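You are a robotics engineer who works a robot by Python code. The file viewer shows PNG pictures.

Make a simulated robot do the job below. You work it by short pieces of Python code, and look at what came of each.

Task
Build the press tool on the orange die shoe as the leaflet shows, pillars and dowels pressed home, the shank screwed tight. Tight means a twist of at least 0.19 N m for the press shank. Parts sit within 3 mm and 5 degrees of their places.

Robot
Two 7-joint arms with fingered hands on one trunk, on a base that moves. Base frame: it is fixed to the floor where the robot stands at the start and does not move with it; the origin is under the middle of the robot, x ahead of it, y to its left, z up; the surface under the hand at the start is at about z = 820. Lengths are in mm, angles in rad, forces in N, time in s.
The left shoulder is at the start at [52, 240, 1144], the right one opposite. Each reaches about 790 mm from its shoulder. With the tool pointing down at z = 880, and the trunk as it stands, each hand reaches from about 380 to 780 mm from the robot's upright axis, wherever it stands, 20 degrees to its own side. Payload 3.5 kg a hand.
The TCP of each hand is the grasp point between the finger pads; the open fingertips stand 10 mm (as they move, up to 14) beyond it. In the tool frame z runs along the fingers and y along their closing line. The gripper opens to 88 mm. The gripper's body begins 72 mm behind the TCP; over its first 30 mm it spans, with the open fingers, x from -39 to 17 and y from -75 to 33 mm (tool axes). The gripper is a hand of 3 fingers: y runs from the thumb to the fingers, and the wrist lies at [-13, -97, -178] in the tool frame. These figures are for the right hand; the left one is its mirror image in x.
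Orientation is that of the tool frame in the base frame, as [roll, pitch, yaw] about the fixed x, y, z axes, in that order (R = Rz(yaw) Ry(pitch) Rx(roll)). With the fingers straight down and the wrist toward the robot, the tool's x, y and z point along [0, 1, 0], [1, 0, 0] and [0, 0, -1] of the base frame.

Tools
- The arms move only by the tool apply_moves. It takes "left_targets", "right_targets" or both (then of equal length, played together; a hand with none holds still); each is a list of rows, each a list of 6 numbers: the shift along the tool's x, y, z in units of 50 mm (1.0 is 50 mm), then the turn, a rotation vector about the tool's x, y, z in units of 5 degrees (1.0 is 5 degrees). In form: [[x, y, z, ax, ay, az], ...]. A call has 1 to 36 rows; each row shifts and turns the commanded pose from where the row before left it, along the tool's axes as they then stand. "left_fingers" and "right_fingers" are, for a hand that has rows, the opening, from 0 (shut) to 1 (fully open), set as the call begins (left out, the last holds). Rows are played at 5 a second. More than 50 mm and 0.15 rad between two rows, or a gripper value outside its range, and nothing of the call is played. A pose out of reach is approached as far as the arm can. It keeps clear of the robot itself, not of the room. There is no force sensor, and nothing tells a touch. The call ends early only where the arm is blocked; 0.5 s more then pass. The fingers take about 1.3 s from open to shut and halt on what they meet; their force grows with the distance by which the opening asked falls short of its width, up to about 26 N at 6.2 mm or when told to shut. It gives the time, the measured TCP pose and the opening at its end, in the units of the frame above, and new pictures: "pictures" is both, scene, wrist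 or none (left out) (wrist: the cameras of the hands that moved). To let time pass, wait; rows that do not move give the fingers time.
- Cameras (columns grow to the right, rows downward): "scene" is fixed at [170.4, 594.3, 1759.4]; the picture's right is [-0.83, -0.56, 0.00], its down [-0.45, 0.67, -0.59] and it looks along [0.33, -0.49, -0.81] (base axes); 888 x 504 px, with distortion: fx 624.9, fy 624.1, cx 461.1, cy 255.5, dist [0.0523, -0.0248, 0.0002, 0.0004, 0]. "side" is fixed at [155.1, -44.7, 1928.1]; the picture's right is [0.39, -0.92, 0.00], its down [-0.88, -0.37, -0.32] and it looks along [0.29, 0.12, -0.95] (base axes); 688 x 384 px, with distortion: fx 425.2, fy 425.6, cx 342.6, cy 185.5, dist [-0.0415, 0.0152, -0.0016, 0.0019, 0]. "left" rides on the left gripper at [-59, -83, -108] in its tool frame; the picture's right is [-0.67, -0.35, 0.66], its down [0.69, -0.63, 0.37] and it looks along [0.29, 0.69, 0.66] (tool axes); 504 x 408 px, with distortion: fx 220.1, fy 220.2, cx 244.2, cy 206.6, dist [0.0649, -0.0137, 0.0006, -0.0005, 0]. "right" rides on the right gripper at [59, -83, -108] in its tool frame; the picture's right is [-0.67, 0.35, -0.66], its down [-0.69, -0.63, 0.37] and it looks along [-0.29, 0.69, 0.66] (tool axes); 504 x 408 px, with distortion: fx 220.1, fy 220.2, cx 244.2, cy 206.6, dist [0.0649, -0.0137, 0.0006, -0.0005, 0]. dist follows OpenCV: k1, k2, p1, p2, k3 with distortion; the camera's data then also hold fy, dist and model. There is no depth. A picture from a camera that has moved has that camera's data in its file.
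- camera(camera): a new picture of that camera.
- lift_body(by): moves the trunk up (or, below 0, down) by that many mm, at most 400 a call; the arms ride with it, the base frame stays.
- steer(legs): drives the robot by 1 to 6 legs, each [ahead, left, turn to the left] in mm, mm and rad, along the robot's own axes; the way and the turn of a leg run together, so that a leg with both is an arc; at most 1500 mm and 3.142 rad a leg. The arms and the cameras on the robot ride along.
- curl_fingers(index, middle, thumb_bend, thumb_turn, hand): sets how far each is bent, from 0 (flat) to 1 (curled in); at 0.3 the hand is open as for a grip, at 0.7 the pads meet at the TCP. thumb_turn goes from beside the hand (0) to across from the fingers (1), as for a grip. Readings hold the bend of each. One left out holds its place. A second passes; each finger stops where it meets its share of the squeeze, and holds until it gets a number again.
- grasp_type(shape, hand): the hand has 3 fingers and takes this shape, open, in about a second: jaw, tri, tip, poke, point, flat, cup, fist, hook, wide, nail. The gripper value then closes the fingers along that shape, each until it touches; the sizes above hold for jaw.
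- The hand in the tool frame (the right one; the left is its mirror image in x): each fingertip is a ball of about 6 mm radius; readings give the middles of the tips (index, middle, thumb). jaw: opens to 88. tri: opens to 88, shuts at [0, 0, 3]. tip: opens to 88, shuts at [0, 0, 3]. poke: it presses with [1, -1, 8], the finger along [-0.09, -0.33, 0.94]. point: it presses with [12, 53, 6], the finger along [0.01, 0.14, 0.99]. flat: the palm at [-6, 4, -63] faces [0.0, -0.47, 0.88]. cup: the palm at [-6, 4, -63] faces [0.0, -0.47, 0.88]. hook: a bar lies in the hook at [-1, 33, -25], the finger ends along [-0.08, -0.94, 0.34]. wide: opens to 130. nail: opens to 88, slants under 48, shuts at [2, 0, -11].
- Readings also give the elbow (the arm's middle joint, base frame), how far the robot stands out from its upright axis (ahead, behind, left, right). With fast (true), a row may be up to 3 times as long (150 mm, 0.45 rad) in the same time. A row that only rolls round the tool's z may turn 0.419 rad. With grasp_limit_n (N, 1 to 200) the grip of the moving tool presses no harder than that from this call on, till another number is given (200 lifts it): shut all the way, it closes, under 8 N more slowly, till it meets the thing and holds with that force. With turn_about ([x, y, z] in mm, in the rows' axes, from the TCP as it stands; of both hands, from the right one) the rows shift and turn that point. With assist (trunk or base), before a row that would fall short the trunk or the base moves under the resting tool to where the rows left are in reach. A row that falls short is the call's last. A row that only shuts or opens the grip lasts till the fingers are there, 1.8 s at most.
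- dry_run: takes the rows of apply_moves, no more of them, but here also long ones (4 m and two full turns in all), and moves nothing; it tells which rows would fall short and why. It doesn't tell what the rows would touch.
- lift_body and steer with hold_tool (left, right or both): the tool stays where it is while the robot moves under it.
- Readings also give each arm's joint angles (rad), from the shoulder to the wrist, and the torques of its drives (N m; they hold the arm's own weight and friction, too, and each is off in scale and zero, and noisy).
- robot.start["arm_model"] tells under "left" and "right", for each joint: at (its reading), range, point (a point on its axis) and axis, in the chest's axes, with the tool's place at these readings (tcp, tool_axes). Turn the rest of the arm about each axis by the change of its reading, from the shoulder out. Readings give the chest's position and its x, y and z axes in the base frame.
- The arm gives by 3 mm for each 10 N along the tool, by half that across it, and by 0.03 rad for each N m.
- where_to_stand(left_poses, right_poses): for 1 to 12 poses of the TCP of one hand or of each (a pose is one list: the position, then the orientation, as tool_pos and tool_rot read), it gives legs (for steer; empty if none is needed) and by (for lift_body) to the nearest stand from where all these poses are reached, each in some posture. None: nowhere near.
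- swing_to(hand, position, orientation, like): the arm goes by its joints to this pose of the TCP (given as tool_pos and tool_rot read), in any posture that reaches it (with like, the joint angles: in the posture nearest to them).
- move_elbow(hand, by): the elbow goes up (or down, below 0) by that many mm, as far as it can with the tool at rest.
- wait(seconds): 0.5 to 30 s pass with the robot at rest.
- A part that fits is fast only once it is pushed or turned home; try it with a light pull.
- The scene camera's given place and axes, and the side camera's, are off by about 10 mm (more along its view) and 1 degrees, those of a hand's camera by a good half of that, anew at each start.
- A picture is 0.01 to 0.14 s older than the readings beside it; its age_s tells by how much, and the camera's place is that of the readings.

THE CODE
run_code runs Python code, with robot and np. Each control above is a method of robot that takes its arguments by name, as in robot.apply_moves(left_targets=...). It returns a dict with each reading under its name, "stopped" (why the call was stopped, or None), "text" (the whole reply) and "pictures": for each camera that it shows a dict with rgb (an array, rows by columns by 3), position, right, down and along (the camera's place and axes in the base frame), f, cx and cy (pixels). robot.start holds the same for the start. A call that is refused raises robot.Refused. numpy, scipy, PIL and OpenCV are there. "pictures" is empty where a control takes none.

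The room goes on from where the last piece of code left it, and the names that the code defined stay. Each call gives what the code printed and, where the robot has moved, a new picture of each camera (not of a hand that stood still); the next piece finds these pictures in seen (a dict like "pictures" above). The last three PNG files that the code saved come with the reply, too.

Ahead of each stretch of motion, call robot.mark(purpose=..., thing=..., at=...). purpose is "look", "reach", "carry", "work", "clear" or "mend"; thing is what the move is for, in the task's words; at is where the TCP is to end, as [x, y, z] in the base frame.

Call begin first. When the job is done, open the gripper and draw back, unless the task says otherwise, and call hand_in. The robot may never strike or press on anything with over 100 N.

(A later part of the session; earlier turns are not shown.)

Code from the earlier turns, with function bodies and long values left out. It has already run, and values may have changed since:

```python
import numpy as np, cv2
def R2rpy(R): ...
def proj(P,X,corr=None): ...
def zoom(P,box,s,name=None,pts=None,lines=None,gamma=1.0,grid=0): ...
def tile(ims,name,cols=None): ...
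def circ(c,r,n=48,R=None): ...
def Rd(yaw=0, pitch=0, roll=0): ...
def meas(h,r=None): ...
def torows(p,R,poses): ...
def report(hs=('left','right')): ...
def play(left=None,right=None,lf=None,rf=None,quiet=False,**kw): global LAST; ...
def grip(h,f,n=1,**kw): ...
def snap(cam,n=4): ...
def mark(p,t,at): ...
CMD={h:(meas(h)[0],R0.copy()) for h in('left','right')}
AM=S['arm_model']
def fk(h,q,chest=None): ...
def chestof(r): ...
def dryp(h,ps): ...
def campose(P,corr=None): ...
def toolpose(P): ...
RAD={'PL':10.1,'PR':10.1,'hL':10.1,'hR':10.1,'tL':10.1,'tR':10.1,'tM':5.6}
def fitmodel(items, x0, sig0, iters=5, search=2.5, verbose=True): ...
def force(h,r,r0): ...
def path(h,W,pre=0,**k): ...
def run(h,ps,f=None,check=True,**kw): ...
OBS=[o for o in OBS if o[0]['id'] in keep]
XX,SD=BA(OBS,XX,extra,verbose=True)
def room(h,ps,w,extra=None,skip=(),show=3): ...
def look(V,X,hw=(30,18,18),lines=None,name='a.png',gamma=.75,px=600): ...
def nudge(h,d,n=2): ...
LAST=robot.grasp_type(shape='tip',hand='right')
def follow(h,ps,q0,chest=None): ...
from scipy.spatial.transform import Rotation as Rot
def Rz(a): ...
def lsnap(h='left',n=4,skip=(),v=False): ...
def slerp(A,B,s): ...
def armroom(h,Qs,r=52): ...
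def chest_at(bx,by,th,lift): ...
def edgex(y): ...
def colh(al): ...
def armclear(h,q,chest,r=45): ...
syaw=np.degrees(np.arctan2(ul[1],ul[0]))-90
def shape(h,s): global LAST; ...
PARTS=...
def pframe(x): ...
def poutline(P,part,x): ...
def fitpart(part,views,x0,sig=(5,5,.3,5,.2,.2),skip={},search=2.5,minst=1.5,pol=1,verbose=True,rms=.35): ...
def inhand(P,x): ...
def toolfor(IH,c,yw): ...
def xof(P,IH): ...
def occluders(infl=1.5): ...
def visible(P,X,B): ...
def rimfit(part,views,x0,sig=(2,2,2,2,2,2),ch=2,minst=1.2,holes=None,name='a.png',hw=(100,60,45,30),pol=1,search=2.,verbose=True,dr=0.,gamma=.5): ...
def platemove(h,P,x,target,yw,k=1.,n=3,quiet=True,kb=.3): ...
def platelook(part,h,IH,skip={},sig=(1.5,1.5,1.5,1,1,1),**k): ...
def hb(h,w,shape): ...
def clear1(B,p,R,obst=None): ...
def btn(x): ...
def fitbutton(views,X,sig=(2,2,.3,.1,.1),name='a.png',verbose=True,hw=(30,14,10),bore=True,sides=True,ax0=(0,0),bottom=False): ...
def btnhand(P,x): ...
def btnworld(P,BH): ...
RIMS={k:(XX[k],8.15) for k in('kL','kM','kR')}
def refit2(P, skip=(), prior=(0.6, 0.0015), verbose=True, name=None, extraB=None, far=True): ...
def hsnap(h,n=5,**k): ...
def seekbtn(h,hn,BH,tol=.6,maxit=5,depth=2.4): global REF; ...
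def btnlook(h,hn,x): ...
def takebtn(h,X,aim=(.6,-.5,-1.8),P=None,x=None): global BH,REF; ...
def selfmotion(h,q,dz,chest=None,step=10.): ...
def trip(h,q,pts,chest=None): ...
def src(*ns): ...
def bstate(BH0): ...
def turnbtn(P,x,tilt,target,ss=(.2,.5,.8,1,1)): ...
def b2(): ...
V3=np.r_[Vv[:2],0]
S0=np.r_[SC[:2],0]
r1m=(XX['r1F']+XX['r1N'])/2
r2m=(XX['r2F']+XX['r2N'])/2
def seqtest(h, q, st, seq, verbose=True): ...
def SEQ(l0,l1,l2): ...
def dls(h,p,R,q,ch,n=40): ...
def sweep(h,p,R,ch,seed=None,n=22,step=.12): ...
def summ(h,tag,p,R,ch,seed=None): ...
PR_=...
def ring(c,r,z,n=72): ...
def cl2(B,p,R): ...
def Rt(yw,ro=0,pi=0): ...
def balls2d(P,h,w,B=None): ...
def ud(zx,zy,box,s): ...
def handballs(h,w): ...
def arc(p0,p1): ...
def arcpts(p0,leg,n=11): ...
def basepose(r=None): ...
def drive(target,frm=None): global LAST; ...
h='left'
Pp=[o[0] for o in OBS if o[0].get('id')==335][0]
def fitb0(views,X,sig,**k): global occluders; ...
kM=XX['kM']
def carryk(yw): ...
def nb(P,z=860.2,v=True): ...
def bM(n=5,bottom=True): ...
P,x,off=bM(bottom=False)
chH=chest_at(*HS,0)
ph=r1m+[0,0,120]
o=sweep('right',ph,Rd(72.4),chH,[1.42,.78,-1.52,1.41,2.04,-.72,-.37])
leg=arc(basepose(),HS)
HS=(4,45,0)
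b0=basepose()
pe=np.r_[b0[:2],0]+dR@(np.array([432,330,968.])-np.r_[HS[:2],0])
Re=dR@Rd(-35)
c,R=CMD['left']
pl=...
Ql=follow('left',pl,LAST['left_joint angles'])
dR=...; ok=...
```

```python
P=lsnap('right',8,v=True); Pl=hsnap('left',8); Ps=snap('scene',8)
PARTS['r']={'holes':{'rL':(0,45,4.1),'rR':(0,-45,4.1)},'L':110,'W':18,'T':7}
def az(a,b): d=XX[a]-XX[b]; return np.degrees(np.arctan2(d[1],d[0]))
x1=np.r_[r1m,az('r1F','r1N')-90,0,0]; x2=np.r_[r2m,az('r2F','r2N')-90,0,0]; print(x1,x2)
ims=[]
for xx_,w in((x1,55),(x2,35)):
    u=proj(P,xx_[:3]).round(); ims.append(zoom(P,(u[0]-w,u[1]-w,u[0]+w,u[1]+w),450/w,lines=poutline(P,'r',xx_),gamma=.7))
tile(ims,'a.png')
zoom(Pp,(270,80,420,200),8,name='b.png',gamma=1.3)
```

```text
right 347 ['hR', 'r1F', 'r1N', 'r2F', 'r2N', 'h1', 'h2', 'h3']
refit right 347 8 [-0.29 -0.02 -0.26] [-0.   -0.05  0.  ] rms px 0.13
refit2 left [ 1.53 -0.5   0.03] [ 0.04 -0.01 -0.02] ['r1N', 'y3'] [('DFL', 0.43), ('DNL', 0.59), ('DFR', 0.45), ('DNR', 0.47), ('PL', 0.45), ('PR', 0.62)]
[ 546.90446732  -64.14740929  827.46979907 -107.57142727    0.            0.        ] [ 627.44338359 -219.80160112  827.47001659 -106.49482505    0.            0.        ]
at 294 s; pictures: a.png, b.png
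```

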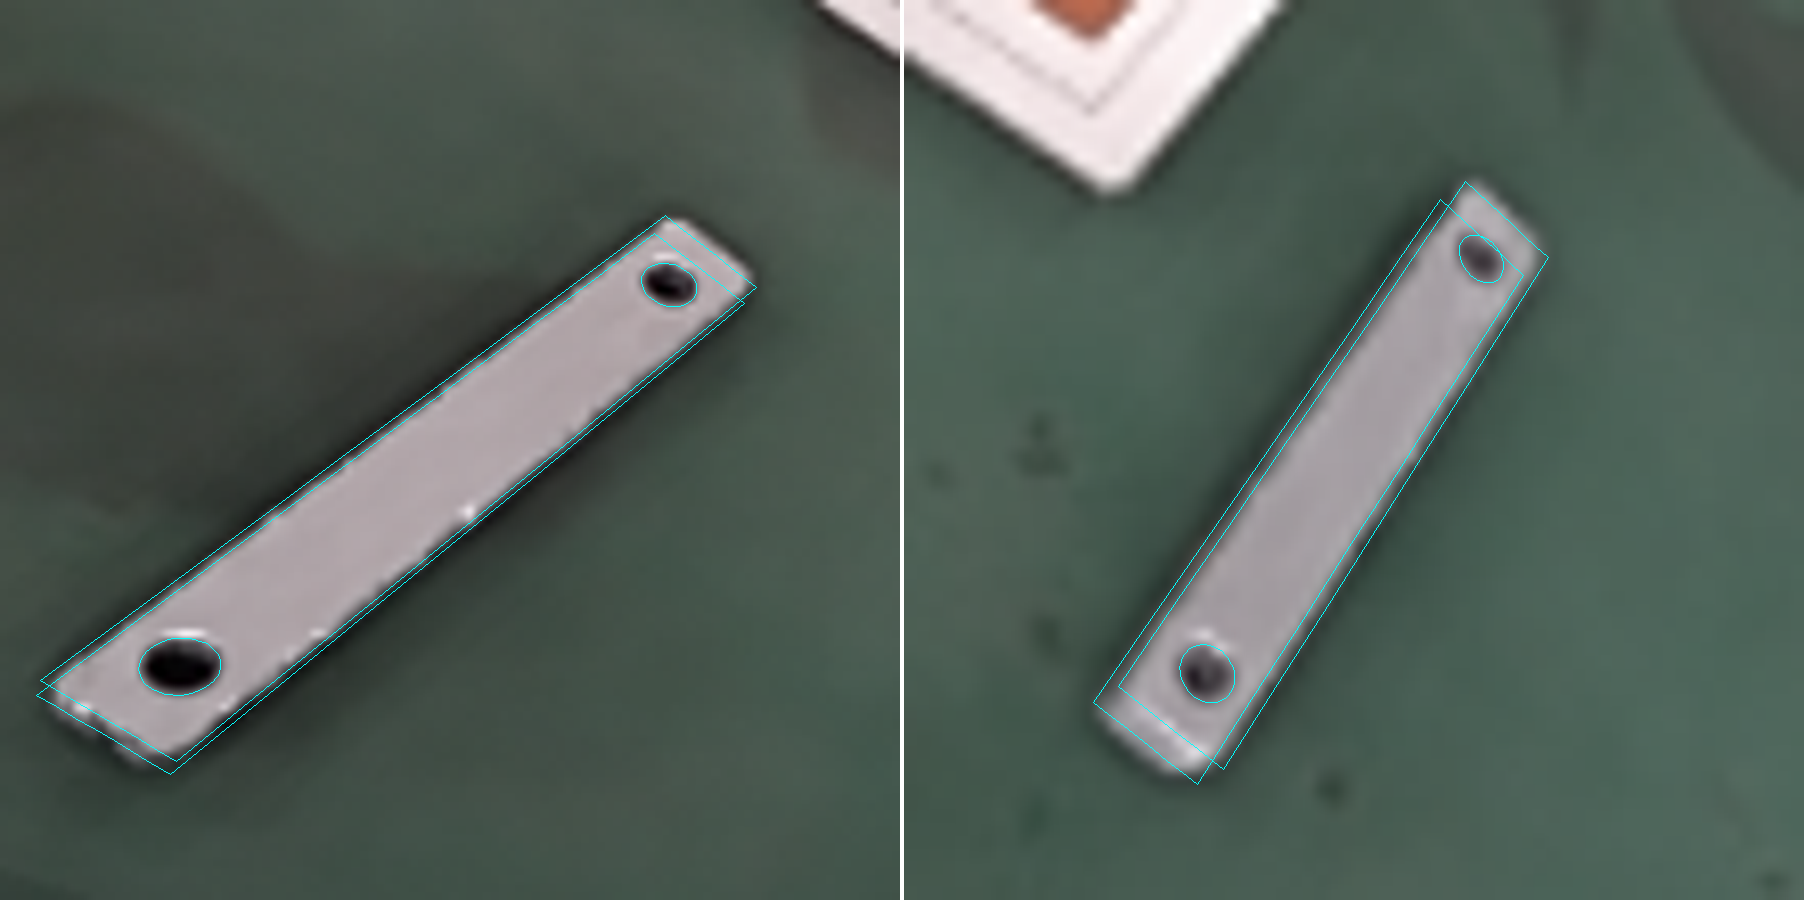

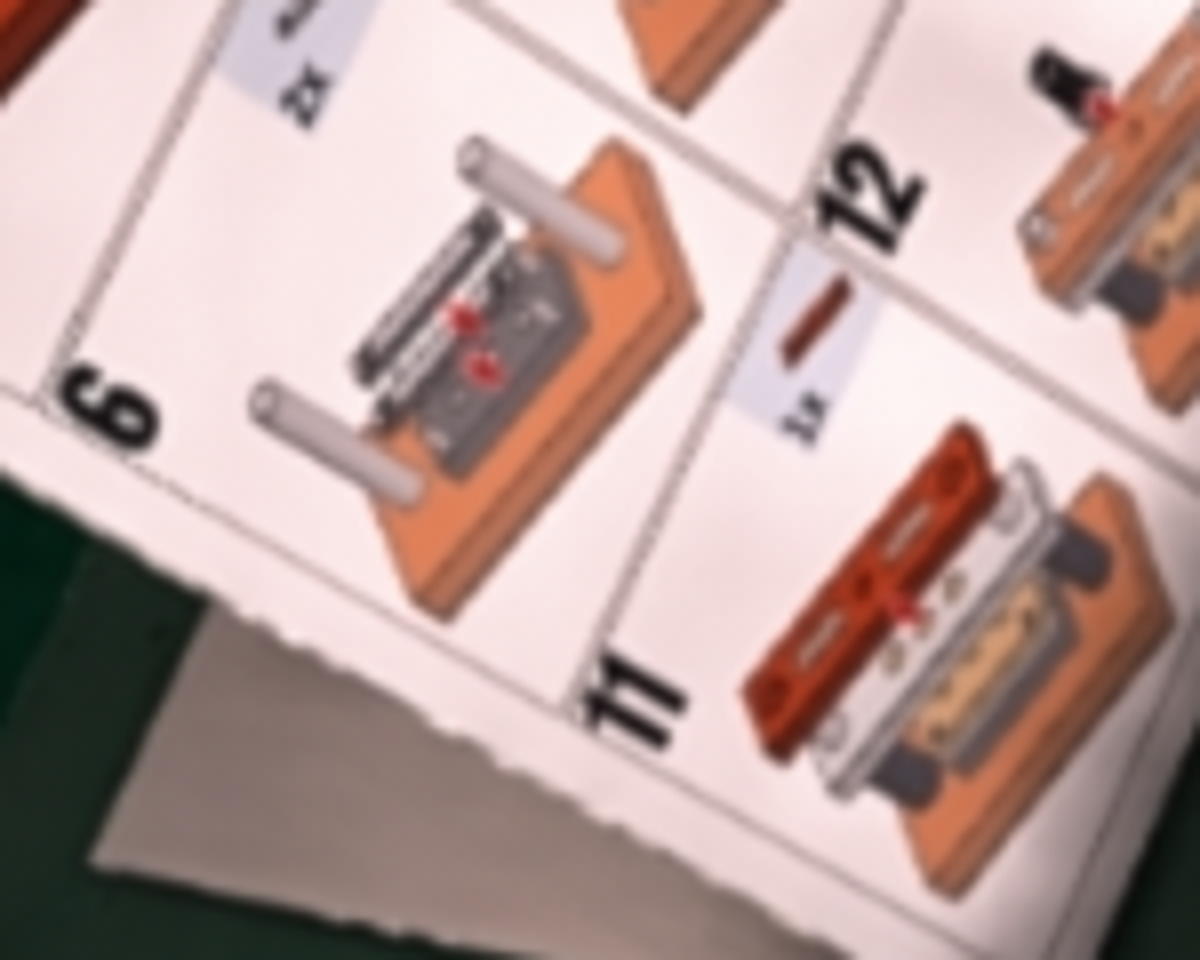

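```python
PARTS['r']['W']=16; h='right'; ch=chestof(LAST); qR=np.array(LAST['right_joint angles'])
pt=np.array([530,-110,1010.]); Rt_=Rd(72.4)
o=sweep(h,pt,Rt_,ch,[1.3,1.0,-1.0,1.6,2.06,-1.25,-.16]); b=min(o,key=lambda a:abs(a[4][2]-1130)+(1000 if a[1]<.3 else 0)); qt=b[0]; print(qt.round(2),b[4].round(),b[1])
B=hb(h,40,'jaw')
for s in np.linspace(0,1,11):
    q=qR+(qt-qR)*s; p,R,pts,_=fk(h,q,ch); print(round(s,1),p.round(),R[:,2].round(2),clear1(B,p,R),pts[3].round(),'min z',(p+B[:,:3]@R.T)[:,2].min().round())
# later rail path from this posture
rg=np.array(AM[h]['range'])
o=seqtest(h,qt,tuple(basepose()),[('r1',r1m+[0,0,3],Rd(72.4),0),('F',S0+19*V3+[0,0,872],Rd(-8),0),('r2',r2m+[0,0,3],Rd(73.5),0),('N',S0-19*V3+[0,0,872],Rd(-8),0)])
```

```text
[ 1.21  1.11 -0.79  1.71  2.16 -1.42 -0.04] [ 304. -394. 1129.] 0.6979540947695071
0.0 [ 462. -162. 1045.] [-0. -0. -1.] (np.float64(237.5624600605336), 'pilR') [ 258. -392. 1305.] min z 1042.0
0.1 [ 428.  -89. 1032.] [-0.25  0.38 -0.89] (np.float64(176.83286471246933), 'pilR') [ 269. -390. 1293.] min z 1017.0
0.2 [ 406.  -14. 1060.] [-0.36  0.74 -0.56] (np.float64(152.43154452508492), 'pilR') [ 280. -389. 1279.] min z 1036.0
0.3 [ 414.   43. 1121.] [-0.27  0.96 -0.1 ] (np.float64(161.56940422971925), 'pilR') [ 289. -388. 1263.] min z 1082.0
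0.4 [ 460.   64. 1189.] [0.05 0.95 0.31] (np.float64(192.2968260046965), 'pilR') [ 296. -388. 1247.] min z 1138.0
0.5 [ 531.   45. 1230.] [0.48 0.72 0.5 ] (np.float64(218.00722170799457), 'pilR') [ 302. -388. 1229.] min z 1169.0
0.6 [ 602.   -2. 1225.] [0.85 0.37 0.37] (np.float64(227.6940972694194), 'pilR') [ 307. -388. 1210.] min z 1177.0
0.7 [ 645.  -55. 1175.] [ 1.    0.05 -0.03] (np.float64(189.91838076214847), 'leaf') [ 309. -389. 1190.] min z 1139.0
0.8 [ 643.  -93. 1101.] [ 0.85 -0.12 -0.51] (np.float64(152.12762683299465), 'leaf') [ 309. -391. 1170.] min z 1094.0
0.9 [ 598. -109. 1038.] [ 0.47 -0.11 -0.87] (np.float64(151.03969177677195), 'leaf') [ 308. -392. 1150.] min z 1034.0
1.0 [ 530. -110. 1010.] [ 0.  0. -1.] (np.float64(142.5037741520588), 'pilR') [ 304. -394. 1129.] min z 1007.0
r1       l   0 m 0.58(j5) cl 160 leaf  err  0.0 elb [ 312. -347. 1025.] [ 0.98  0.81 -0.89  1.51  1.79 -1.16 -0.25]
F        l   0 m 0.58(j2) cl  90 pilR  err  0.0 elb [ 375. -123. 1084.] [ 1.49  0.18 -1.3   1.18  1.22 -1.72  2.07]
r2       l   0 m 0.59(j2) cl 137 leaf  err  0.0 elb [ 329. -340. 1052.] [ 1.09  0.82 -0.8   0.84  2.22 -1.42 -0.85]
N        l   0 m 0.59(j5) cl 112 pilR  err  0.0 elb [ 380. -126. 1102.] [ 1.56  0.21 -1.42  1.34  1.32 -1.76  2.26]
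at 294 s; pictures: none, as the robot has not moved
```

```python
def swing(h,p,R,like):
    global LAST
    r=robot.swing_to(hand=h,position=[float(v) for v in p],orientation=[float(v) for v in R2rpy(R)],like=[float(v) for v in like]); LAST=r; print(r['stopped']); CMD[h]=(np.array(p,float),R); report([h]); return r
mark('reach','guide rail',r1m+[0,0,3])
try:
    r=swing('right',pt,Rt_,qt); shape('right','jaw')
except robot.Refused as e: print('refused',e)
```

```text
None
right t 299.3 pos [ 531.4 -109.8 1010.6] meas-cmd [1.4 0.2 0.6] rot err deg [ 0.17  0.25 -0.02] w 22.7 tips [[1.0, 16.8, 2.9], [-7.0, -4.1, -40.6], [0.0, -16.4, 1.7]]
   q [1.222, 1.133, -0.81, 1.721, 2.183, -1.405, -0.047] tau [12.73, 4.57, 6.44, 1.07, 0.06, 0.23, 0.06] elb [303.7, -398.6, 1133.7] chest [22.7, 48.9, 1148.2]
None jaw 79.8 [[4.0, 47.5, 2.8], [-10.1, 47.2, 2.8], [0.1, -48.0, 2.3]]
at 300 s; pictures: scene, right, side
```

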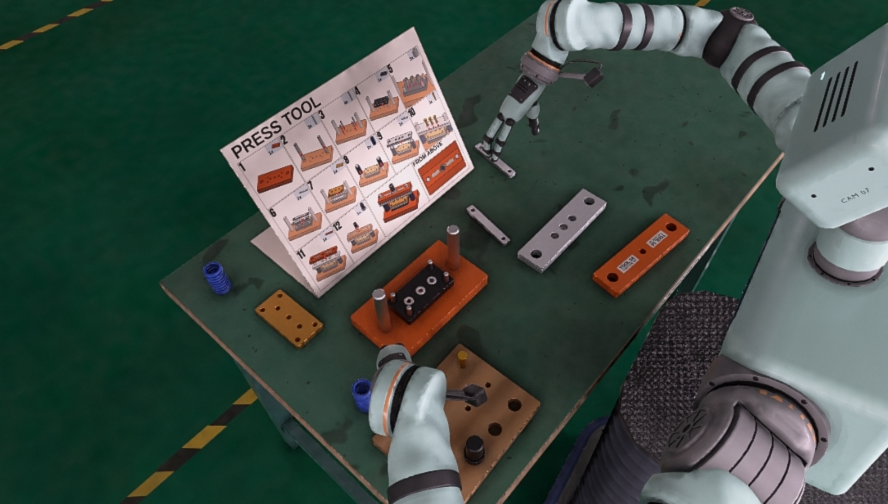

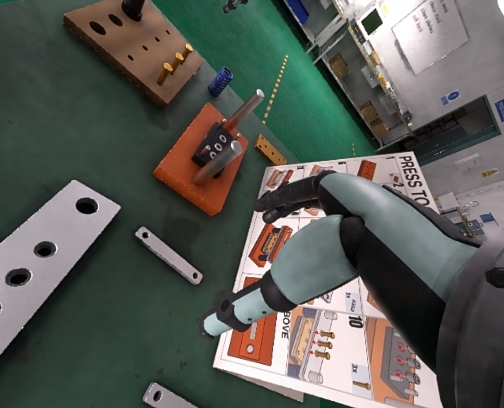

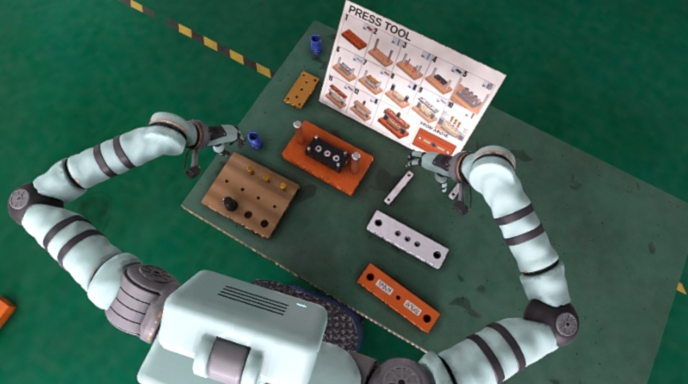

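```python
P=lsnap('right',5,v=True); xr=np.r_[r1m,72.43,0,0]; xr=fitpart('r',[P],xr,sig=(5,5,.1,5,.05,.05))
Rr=Rd(xr[3]); g=np.r_[xr[:2],830.3]-Rr@[-1,0,0]; bias=np.array([1.,0,.8])
hov=g+[0,0,14]-bias
ps=path(h,[(hov+[0,0,70],Rr,40),(hov,Rr)],v=40); room(h,ps,34)
r=run(h,ps,f=.34)
P=lsnap('right',5,v=True); t,Q=toolpose(P); print('rail in tool',(Q.T@(xr[:3]-t)).round(2))
look([P],xr[:3],hw=(110,),lines=lambda P:poutline(P,'r',xr),px=1000)
```

```text
right 350 ['hL', 'r1F', 'r1N', 'r2N', 'h1']
refit right 350 5 [-0.4   0.04 -0.73] [-0.06 -0.13  0.03] rms px 0.16
r pose [547.09 -64.1  827.47  72.34  -0.    -0.  ] sd [0.15 0.15 0.1  0.19 0.05 0.05]
    right ['rL', 'rR'] rms px 0.01 r [np.float64(4.2), np.float64(4.0)]
room [('pilR', 68.6), ('leaflet', 108.8), ('DFR', 111.6)]
right t 304.9 pos [545.  -62.  843.7] meas-cmd [-0.1  1.8  0.2] rot err deg [0.21 0.35 0.03] w 29.7 tips [[4.7, 21.4, 2.8], [-8.5, 21.1, 3.5], [-0.6, -21.9, 2.8]]
   q [1.011, 0.846, -0.904, 1.546, 1.813, -1.155, -0.22] tau [13.33, 4.26, 6.13, 2.8, 0.03, 0.26, 0.09] elb [311.7, -350.2, 1036.0] chest [22.8, 49.1, 1148.2]
right 351 ['hL', 'r1N']
refit right 351 2 [-0.67 -0.52 -0.11] [ 0.02 -0.04  0.03] rms px 0.22
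rail in tool [-4.09 -1.98 15.59]
at 305 s; pictures: scene, right, side, a.png
```

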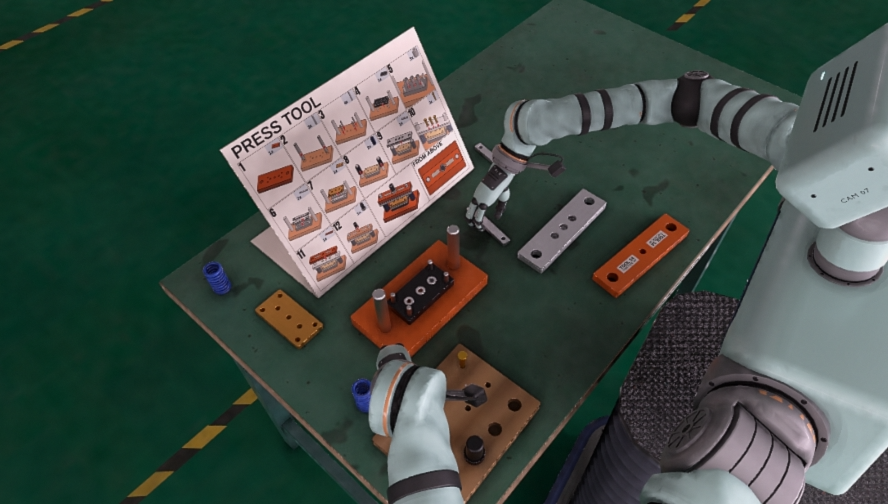

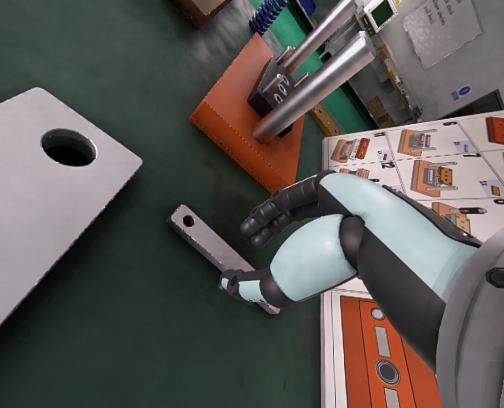

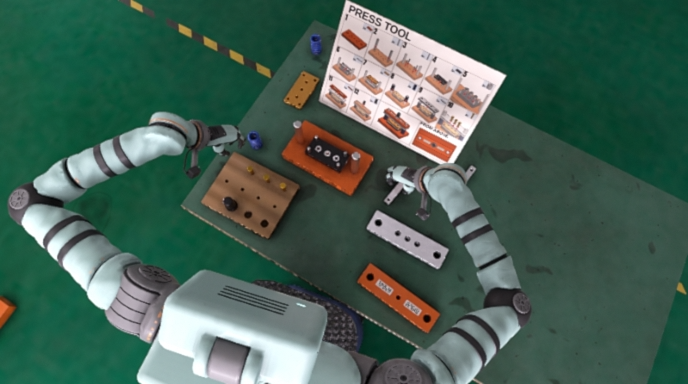

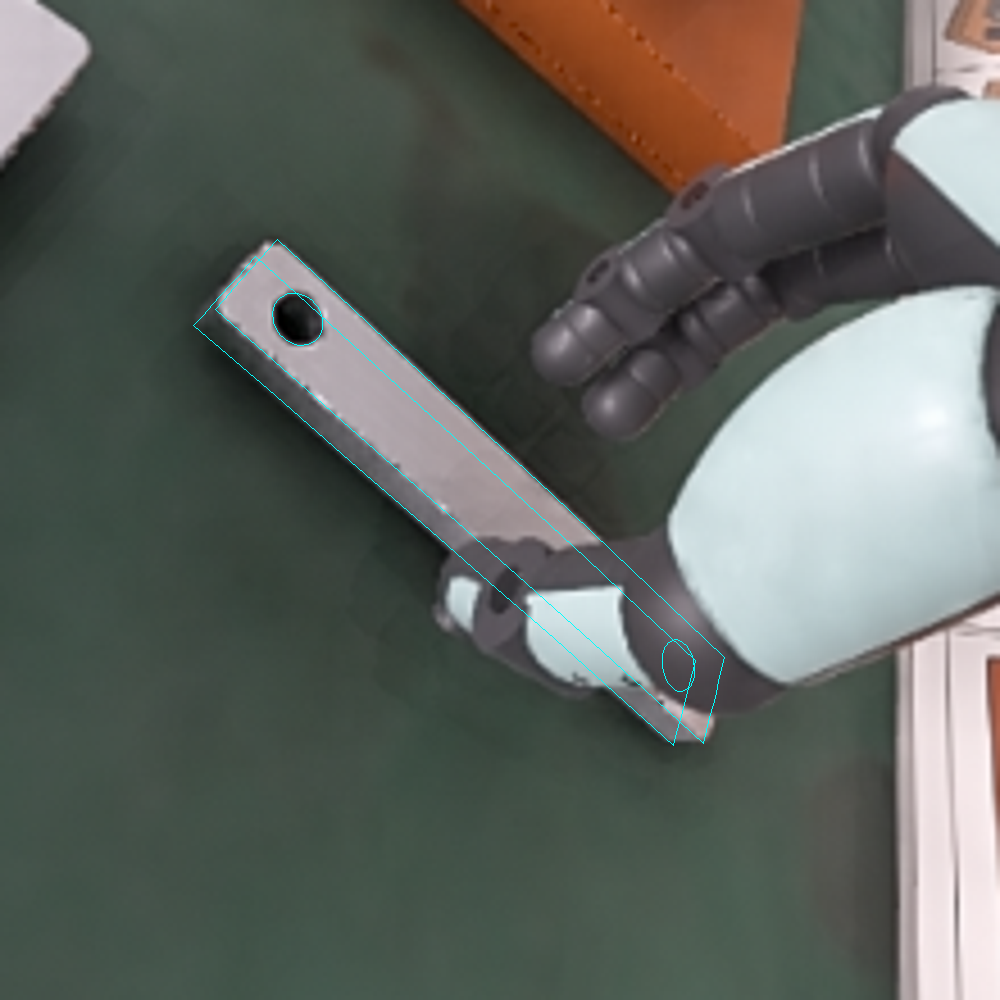

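```python
c,R=CMD[h]; d=Q@(Q.T@(xr[:3]-t)-np.array([-1,0,2.7])); REF=LAST; print(d)
run(h,[(c+d*np.array([min(1,s*1.8),min(1,s*1.8),s]),R) for s in(.3,.65,.9,1,1)],quiet=True)
P=lsnap('right',5); t,Q=toolpose(P); print('rail in tool',(Q.T@(xr[:3]-t)).round(2),'F',force(h,LAST,REF),LAST['right_fingertips'],t)
```

```text
[  2.2635219   -2.76798441 -12.92065925]
rail in tool [-0.31  1.72  3.45] F [ 0.5  0.4 -0.1] [[4.7, 21.4, 2.8], [-8.5, 21.1, 3.5], [-0.6, -21.9, 2.8]] [546.29203406 -65.6600104  830.9189927 ]
at 306 s; pictures: scene, right, side
```

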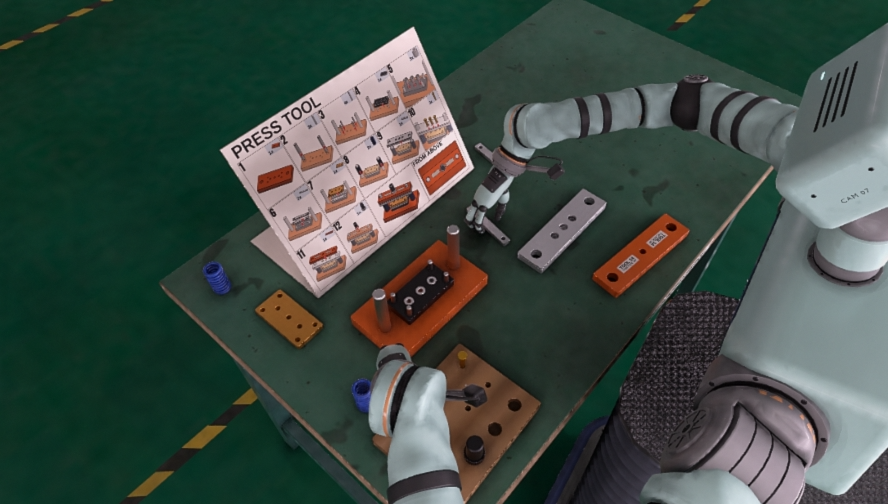

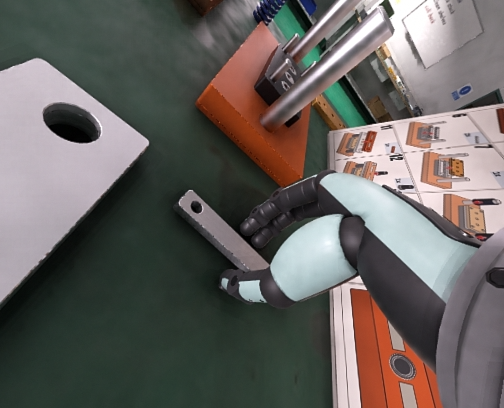

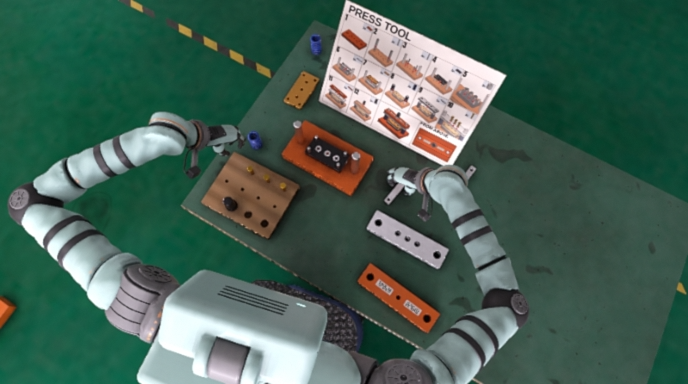

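```python
nudge(h,Q@np.array([.3,1.0,1.7]),n=2); print('F',force(h,LAST,REF),meas(h)[0],LAST['right_fingertips'])
grip(h,0,5,grasp_limit_n=10); print('F',force(h,LAST,REF))
P=lsnap('right',6,skip=['r1N','r1F']); t,Q=toolpose(P); print('rail in tool',(Q.T@(xr[:3]-t)).round(2))
look([P],xr[:3]+Q@[20,0,0],hw=(70,),lines=lambda P:poutline(P,'r',xr),px=1000)
```

```text
F [-0.2 -0.6  3.9] [545.6 -65.5 829.5] [[4.7, 21.4, 2.8], [-8.5, 21.1, 3.5], [-0.6, -21.9, 2.8]]
right t 308.0 pos [546.4 -66.  831. ] meas-cmd [-1.  -0.5  2.1] rot err deg [0.11 0.27 0.03] w 7.7 tips [[4.9, 10.0, 2.7], [-10.6, 10.5, 3.6], [-0.5, -14.3, 3.0]]
   q [0.993, 0.831, -0.902, 1.51, 1.808, -1.143, -0.262] tau [11.29, 3.35, 4.62, 2.53, 0.08, 0.22, 0.01] elb [310.1, -348.8, 1029.6] chest [21.2, 48.3, 1148.1]
F [-0.3 -2.   4.6]
rail in tool [0.1  1.78 3.28]
at 308 s; pictures: scene, right, side, a.png
```

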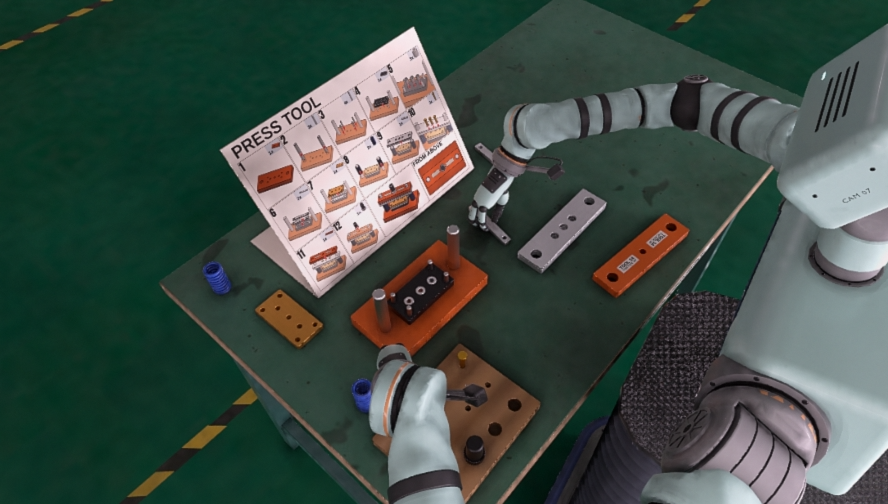

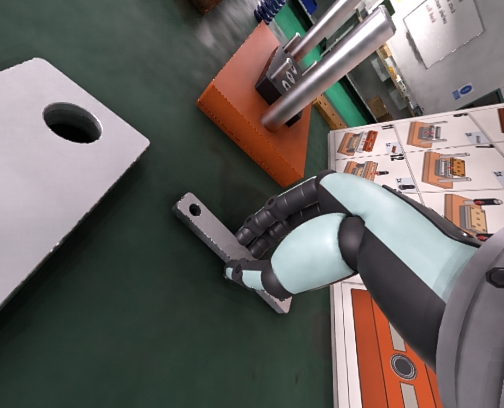

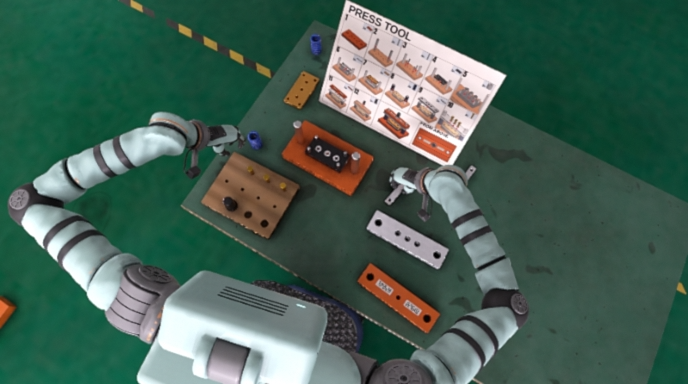

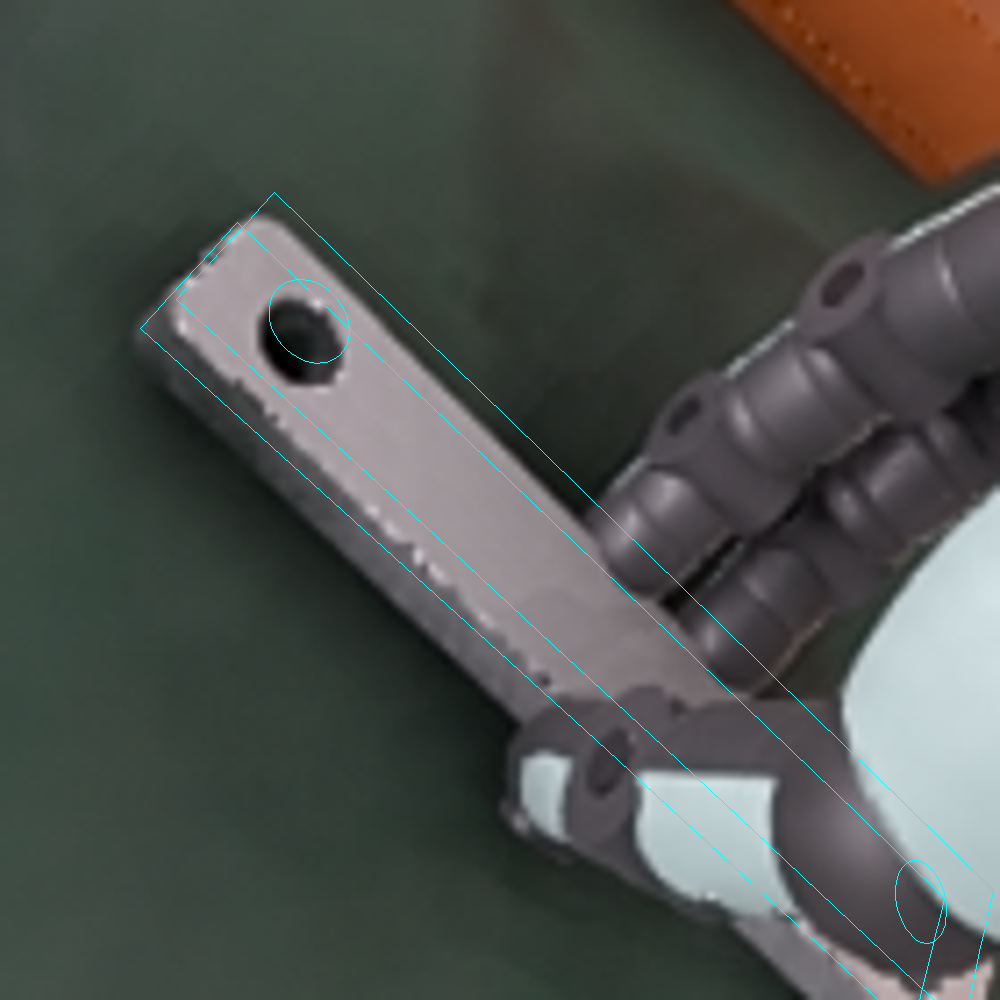

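```python
def fullfit(part,views,x0,sig=(2,2,1,2,2,2),rr=.9,name='a.png',hw=(100,60,45,30),search=2.5,verbose=True,gamma=.6,ch=None,hch=None,extraB=None,minst=4,hmin=4,useholes=True,bottom=True,skiph=(),ctr=None,esig=.45,faces=False):
    D=PARTS[part]; B=occluders(1.); items=[]; x0=np.array(x0,float)
    if extraB is not None: B=np.r_[B,extraB]
    for P in views:
        c,R=pframe(x0); o=(campose(P)[0]-c)@R; Hh,Ww=P['f32'].shape[:2]
        def inside(X): u=proj(P,X); return (u[:,0]>4)&(u[:,1]>4)&(u[:,0]<Ww-5)&(u[:,1]<Hh-5)
        def mk(loc,tan,nr):
            def fn(P,x):
                c,R=pframe(x); X=c+loc@R.T; uv=proj(P,X); T=proj(P,X+.1*tan@R.T)-uv; N=np.stack([T[:,1],-T[:,0]],-1); N/=np.linalg.norm(N,axis=1,keepdims=True)
                return uv,N*np.sign(((proj(P,X+.1*nr@R.T)-uv)*N).sum(1))[:,None]
            return fn
        scale=220*1./np.linalg.norm(o) if P['name'] in('left','right') else (625 if P['name']=='scene' else 425)/np.linalg.norm(o)
        for n,half,ln in((np.array([1.,0,0]),D['W']/2,D['L']),(np.array([-1.,0,0]),D['W']/2,D['L']),(np.array([0,1.,0]),D['L']/2,D['W']),(np.array([0,-1.,0]),D['L']/2,D['W'])):
            facing=o@n>half
            if facing and not bottom: continue
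            tn=np.cross([0,0,1.],n); m=max(3,int((ln-8)*scale/3)); s=np.linspace(-ln/2+4,ln/2-4,min(m,36))[:,None]; zf=-1. if facing else 1.
            ctrl=n*(half-rr)+s*tn+[0,0,(-D['T']+rr) if facing else -rr]; ns=np.cross(ctrl-o,tn); ns/=np.linalg.norm(ns,axis=1,keepdims=True); ns*=np.sign(ns@(n+[0,0,zf]))[:,None]; loc=ctrl+rr*ns
            v=visible(P,c+loc@R.T,B)&inside(c+loc@R.T)
            if v.sum()>2: items.append((P,mk(loc[v],np.tile(tn,(v.sum(),1)),ns[v]),dict(ch=ch,pol=0,minst=minst,search=search,sig=esig*(1.6 if facing else 1))))
        if useholes:
            for k,(a,b,r) in D['holes'].items():
                if k in skiph: continue
                C=proj(P,circ(c+R@[a,b,0],r,R=R)); q=np.linalg.norm(C-C.mean(0),axis=1)
                if q.min()<1.3: continue
                n=int(np.clip(q.mean()*4,10,32)); an=np.arange(n)*2*np.pi/n; e=np.c_[np.cos(an),np.sin(an),0*an]; l=np.array([a,b,0])+r*e
                if (visible(P,c+l@R.T,B)&inside(c+l@R.T)).mean()>.999: items.append((P,mk(l,np.cross([0,0,1.],e),e),dict(ch=hch,pol=1,minst=hmin,search=min(search,max(1.5,q.min()*.7)),sig=.3)))
    x,E=fitmodel(items,x0,sig,verbose=False,iters=6)
    if verbose: print(part,'fit',x.round(2),[(P['name'][:2],sum(len(e) for p,e in E if p is P)) for P in views])
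    if name:
        ims=[]
        for P,w in zip(views,hw):
            u=proj(P,x[:3] if ctr is None else ctr).round(); e=[e for p,e in E if p is P and len(e)]
            ims.append(zoom(P,(u[0]-w,u[1]-w,u[0]+w,u[1]+w),min(450,900//len(views))/w,lines=poutline(P,part,x),pts=np.concatenate(e) if e else None,gamma=gamma))
        tile(ims,name)
    return x
RAD.pop('r1N',None); RAD.pop('r1F',None)
x0=xr.copy(); x0[:3]+=Q@[0,-3.3,0]; x0[3]+=-1
xg=fullfit('r',[P],x0,sig=(2,2,.3,2,1,1),name=None); IH=inhand(P,xg); print(IH[0].round(2),np.degrees(Rot.from_matrix(Rd(0)@IH[1]).as_rotvec()).round(2))
mark('carry','guide rail',S0+19*V3+[0,0,872])
c,R=CMD[h]; r=play(right=[(c+[0,0,4],R),(c+[0,0,10],R),(c+[0,0,14],R)])
P=lsnap('right',6); Ps=snap('scene',6)
x1=fullfit('r',[P,Ps],xof(P,IH),sig=(1.5,1.5,1.5,2,3,3),hw=(90,35)); IH1=inhand(P,x1); print(IH1[0].round(2),np.degrees(Rot.from_matrix(Rd(0)@IH1[1]).as_rotvec()).round(2))
```

```text
r fit [544.44 -71.3  832.32  70.54   0.37   0.18] [('ri', 63)]
[ 0.47 -5.88 -1.58] [-0.   -0.29 -1.84]
right t 309.0 pos [547.  -65.6 842.2] meas-cmd [-0.4 -0.1 -0.7] rot err deg [0.17 0.25 0.03] w 7.6 tips [[4.9, 10.0, 2.7], [-10.6, 10.5, 3.6], [-0.5, -14.3, 3.0]]
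   q [1.009, 0.848, -0.897, 1.532, 1.824, -1.159, -0.237] tau [13.62, 4.34, 6.46, 2.53, 0.24, 0.27, 0.04] elb [313.7, -352.2, 1036.9] chest [24.3, 47.9, 1148.4]
r fit [546.39 -68.63 840.5   69.76   2.9   -0.41] [('ri', 64), ('sc', 35)]
[-0.45 -3.43  2.23] [ 0.26 -2.74 -2.66]
at 309 s; pictures: scene, right, side, a.png
```

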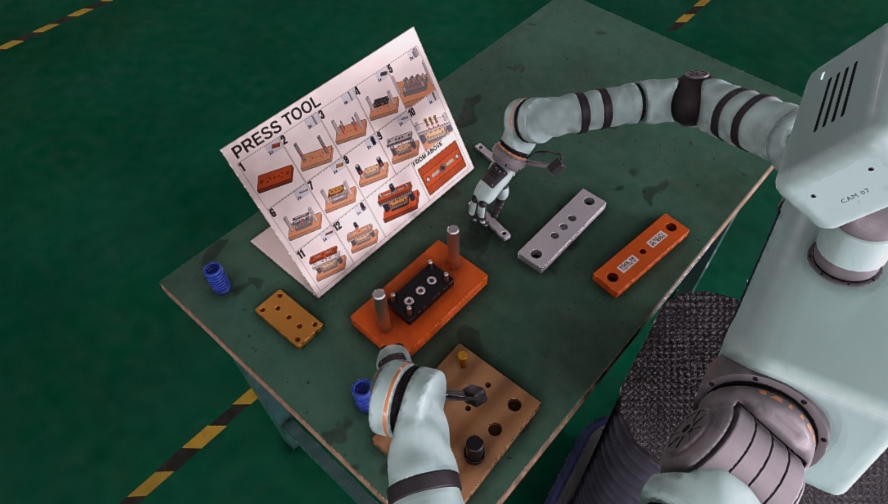

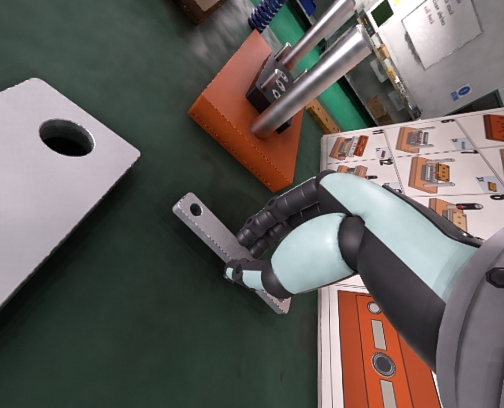

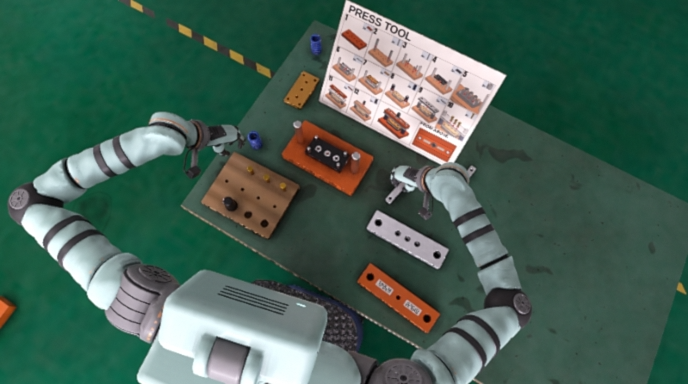

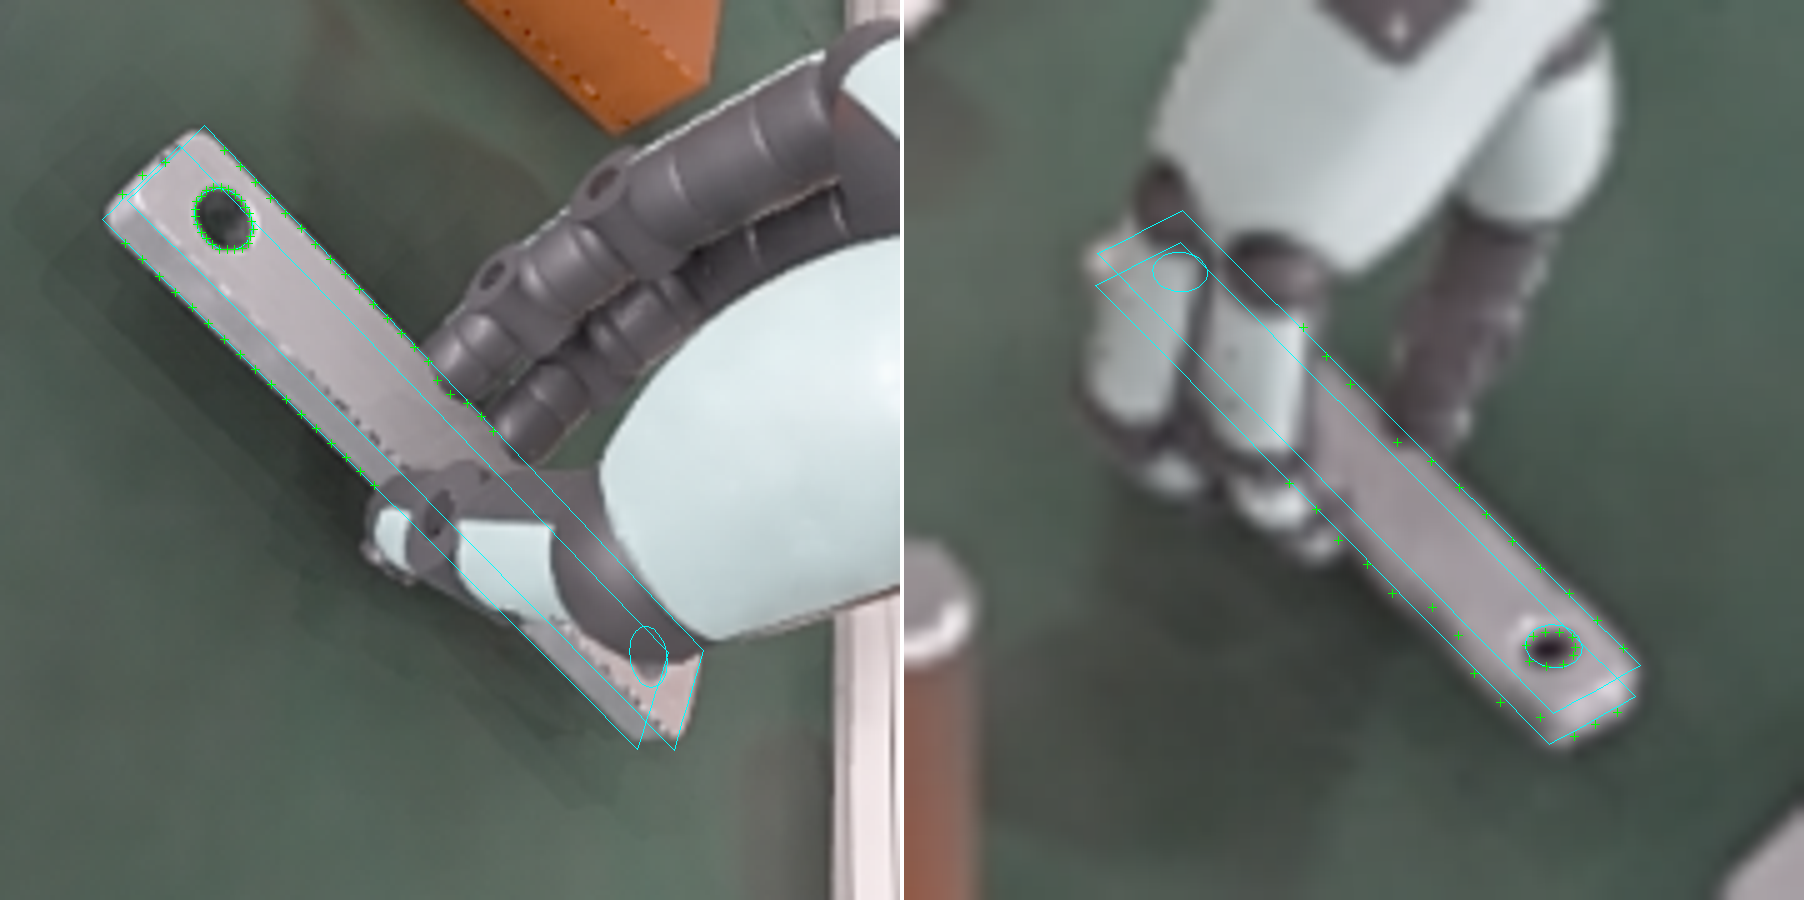

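```python
from scipy.ndimage import map_coordinates
import PIL.Image, PIL.ImageDraw
def xprof(P,x,b0,b1,part='r',rng_=16):
    # brightness across the part, against the offset (mm) square to the view
    c,R=pframe(x); o=campose(P)[0]; s=np.arange(-rng_,rng_,.2); out=[]
    for b in np.linspace(b0,b1,15):
        X=c+R@[0,b,0]; n=np.cross(X-o,R[:,1]); n/=np.linalg.norm(n); n*=np.sign(n@R[:,0]); uv=proj(P,X+s[:,None]*n); out.append(map_coordinates(P['f32'].mean(2),[uv[:,1],uv[:,0]],order=1))
    X=c+R@[0,(b0+b1)/2,0]; v=(o-X)@R; print('view angle %.1f'%np.degrees(np.arctan2(v[0],v[2])))
    return s,np.mean(out,0)
def plot(curves,name='a.png',W=1400,H=600):
    im=PIL.Image.new('RGB',(W,H),'white'); d=PIL.ImageDraw.Draw(im); s=curves[0][0]; ym=max(c[1].max() for c in curves)*1.05
    X=lambda v:(v-s.min())/(s.max()-s.min())*(W-1)
    for g in range(int(s.min()),int(s.max())+1): d.line([(X(g),0),(X(g),H)],fill=(200,200,200) if g%5 else (120,120,120)); d.text((X(g)+2,2),str(g),fill='black')
    for (s,y),col in zip(curves,['red','blue','green','orange']): d.line(list(zip(X(s),H-y/ym*H)),fill=col,width=2)
    im.save(name)
Ph=[o[0] for o in OBS if o[0].get('id')==351][0]
plot([xprof(Ph,xr,22,34),xprof(P,x1,22,34)])
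```

```text
view angle -33.7
view angle -34.5
at 309 s; pictures: a.png
```

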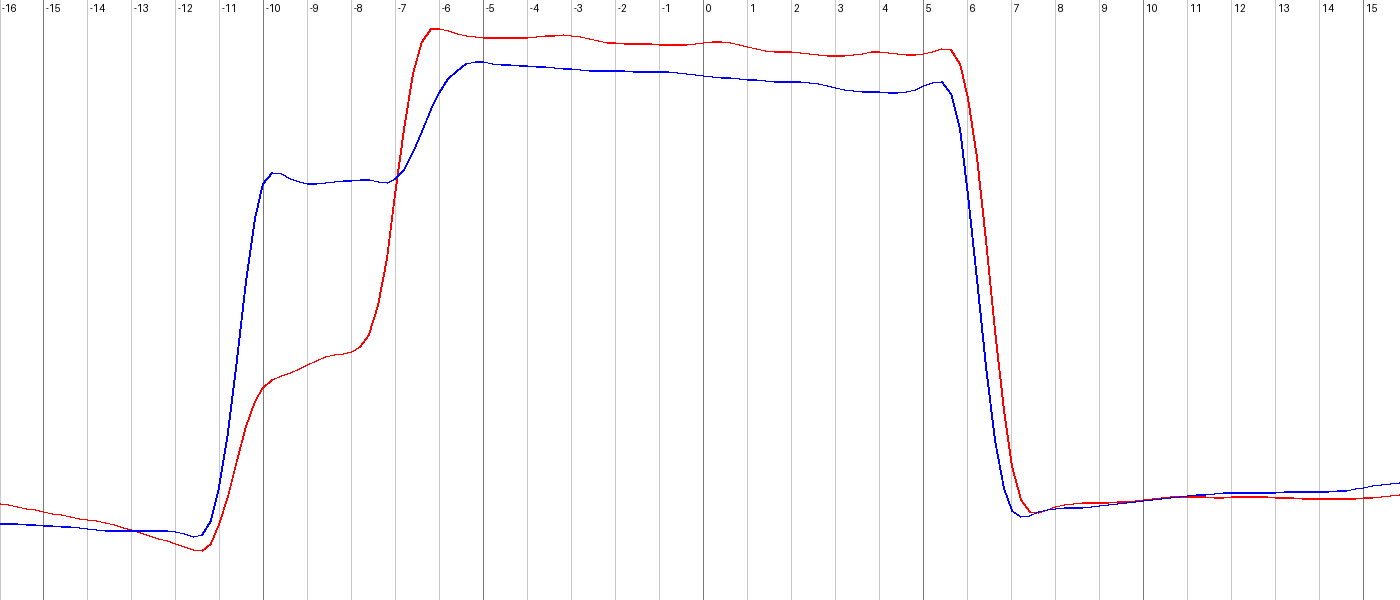

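```python
PARTS['r'].update(W=16.1,T=6.8)
def setrot(IH,roll=None,pitch=None):
    v=Rot.from_matrix(Rd(0)@IH[1]).as_rotvec()
    if roll is not None: v[1]=np.radians(roll)
    if pitch is not None: v[0]=np.radians(pitch)
    return IH[0],Rd(0).T@Rot.from_rotvec(v).as_matrix()
IH=setrot(IH1,roll=0.); 
def pballs(part,IH,r=1.,n=8):
    D=PARTS[part]; X=np.array([[a*D['W']/2,b*D['L']/2,-z*D['T']] for a in((-1,1) if D['W']<30 else(-1,-.5,0,.5,1)) for b in np.linspace(-1,1,2*n+1) for z in(0,1)])
    return np.c_[IH[0]+X@IH[1].T,np.full(len(X),r)]
tF=S0+19*V3; ce,Re=toolfor(IH,tF+[0,0,880.8+6.8+5.5],syaw); bias=np.array([-1.,0,1]); ce=ce-bias; c,R=CMD[h]
W=[(c+[0,0,70],Rz(-8)@R,40),(np.array([560,30,995.]),slerp(R,Re,.65),60),(np.r_[ce[:2]+[0,-12],975.],Re,35),(ce+[0,0,30],Re,18),(ce,Re)]
ps=path(h,W,v=36); print(len(ps)); room(h,ps,16,extra=pballs('r',IH),show=6); Qs=follow(h,ps,LAST['right_joint angles']); print(Qs[-1].round(2)); armroom(h,Qs); print(dryp(h,ps))
print(np.round(np.linalg.norm(torows(*CMD[h],ps)[:,3:] if isinstance(torows(*CMD[h],ps),np.ndarray) else np.array(torows(*CMD[h],ps))[:,3:],axis=1)*5,1))
```

```text
18
room [('DFR', 4.6), ('DFL', 4.7), ('pilR', 12.8), ('pilL', 21.2), ('DNR', 26.4), ('DNL', 26.4)]
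[ 1.56  0.22 -1.33  1.21  1.28 -1.68  2.02]
forearm room [('pilR', 98), ('pilL', 117), ('DNR', 148)] elbow end [ 382. -127. 1106.]
every row is in reach
[1.2 2.7 3.9 5.9 6.  6.  6.  6.  6.  6.  6.  6.  6.  6.  3.7 0.  0.  0. ]
at 309 s; pictures: scene, side
```

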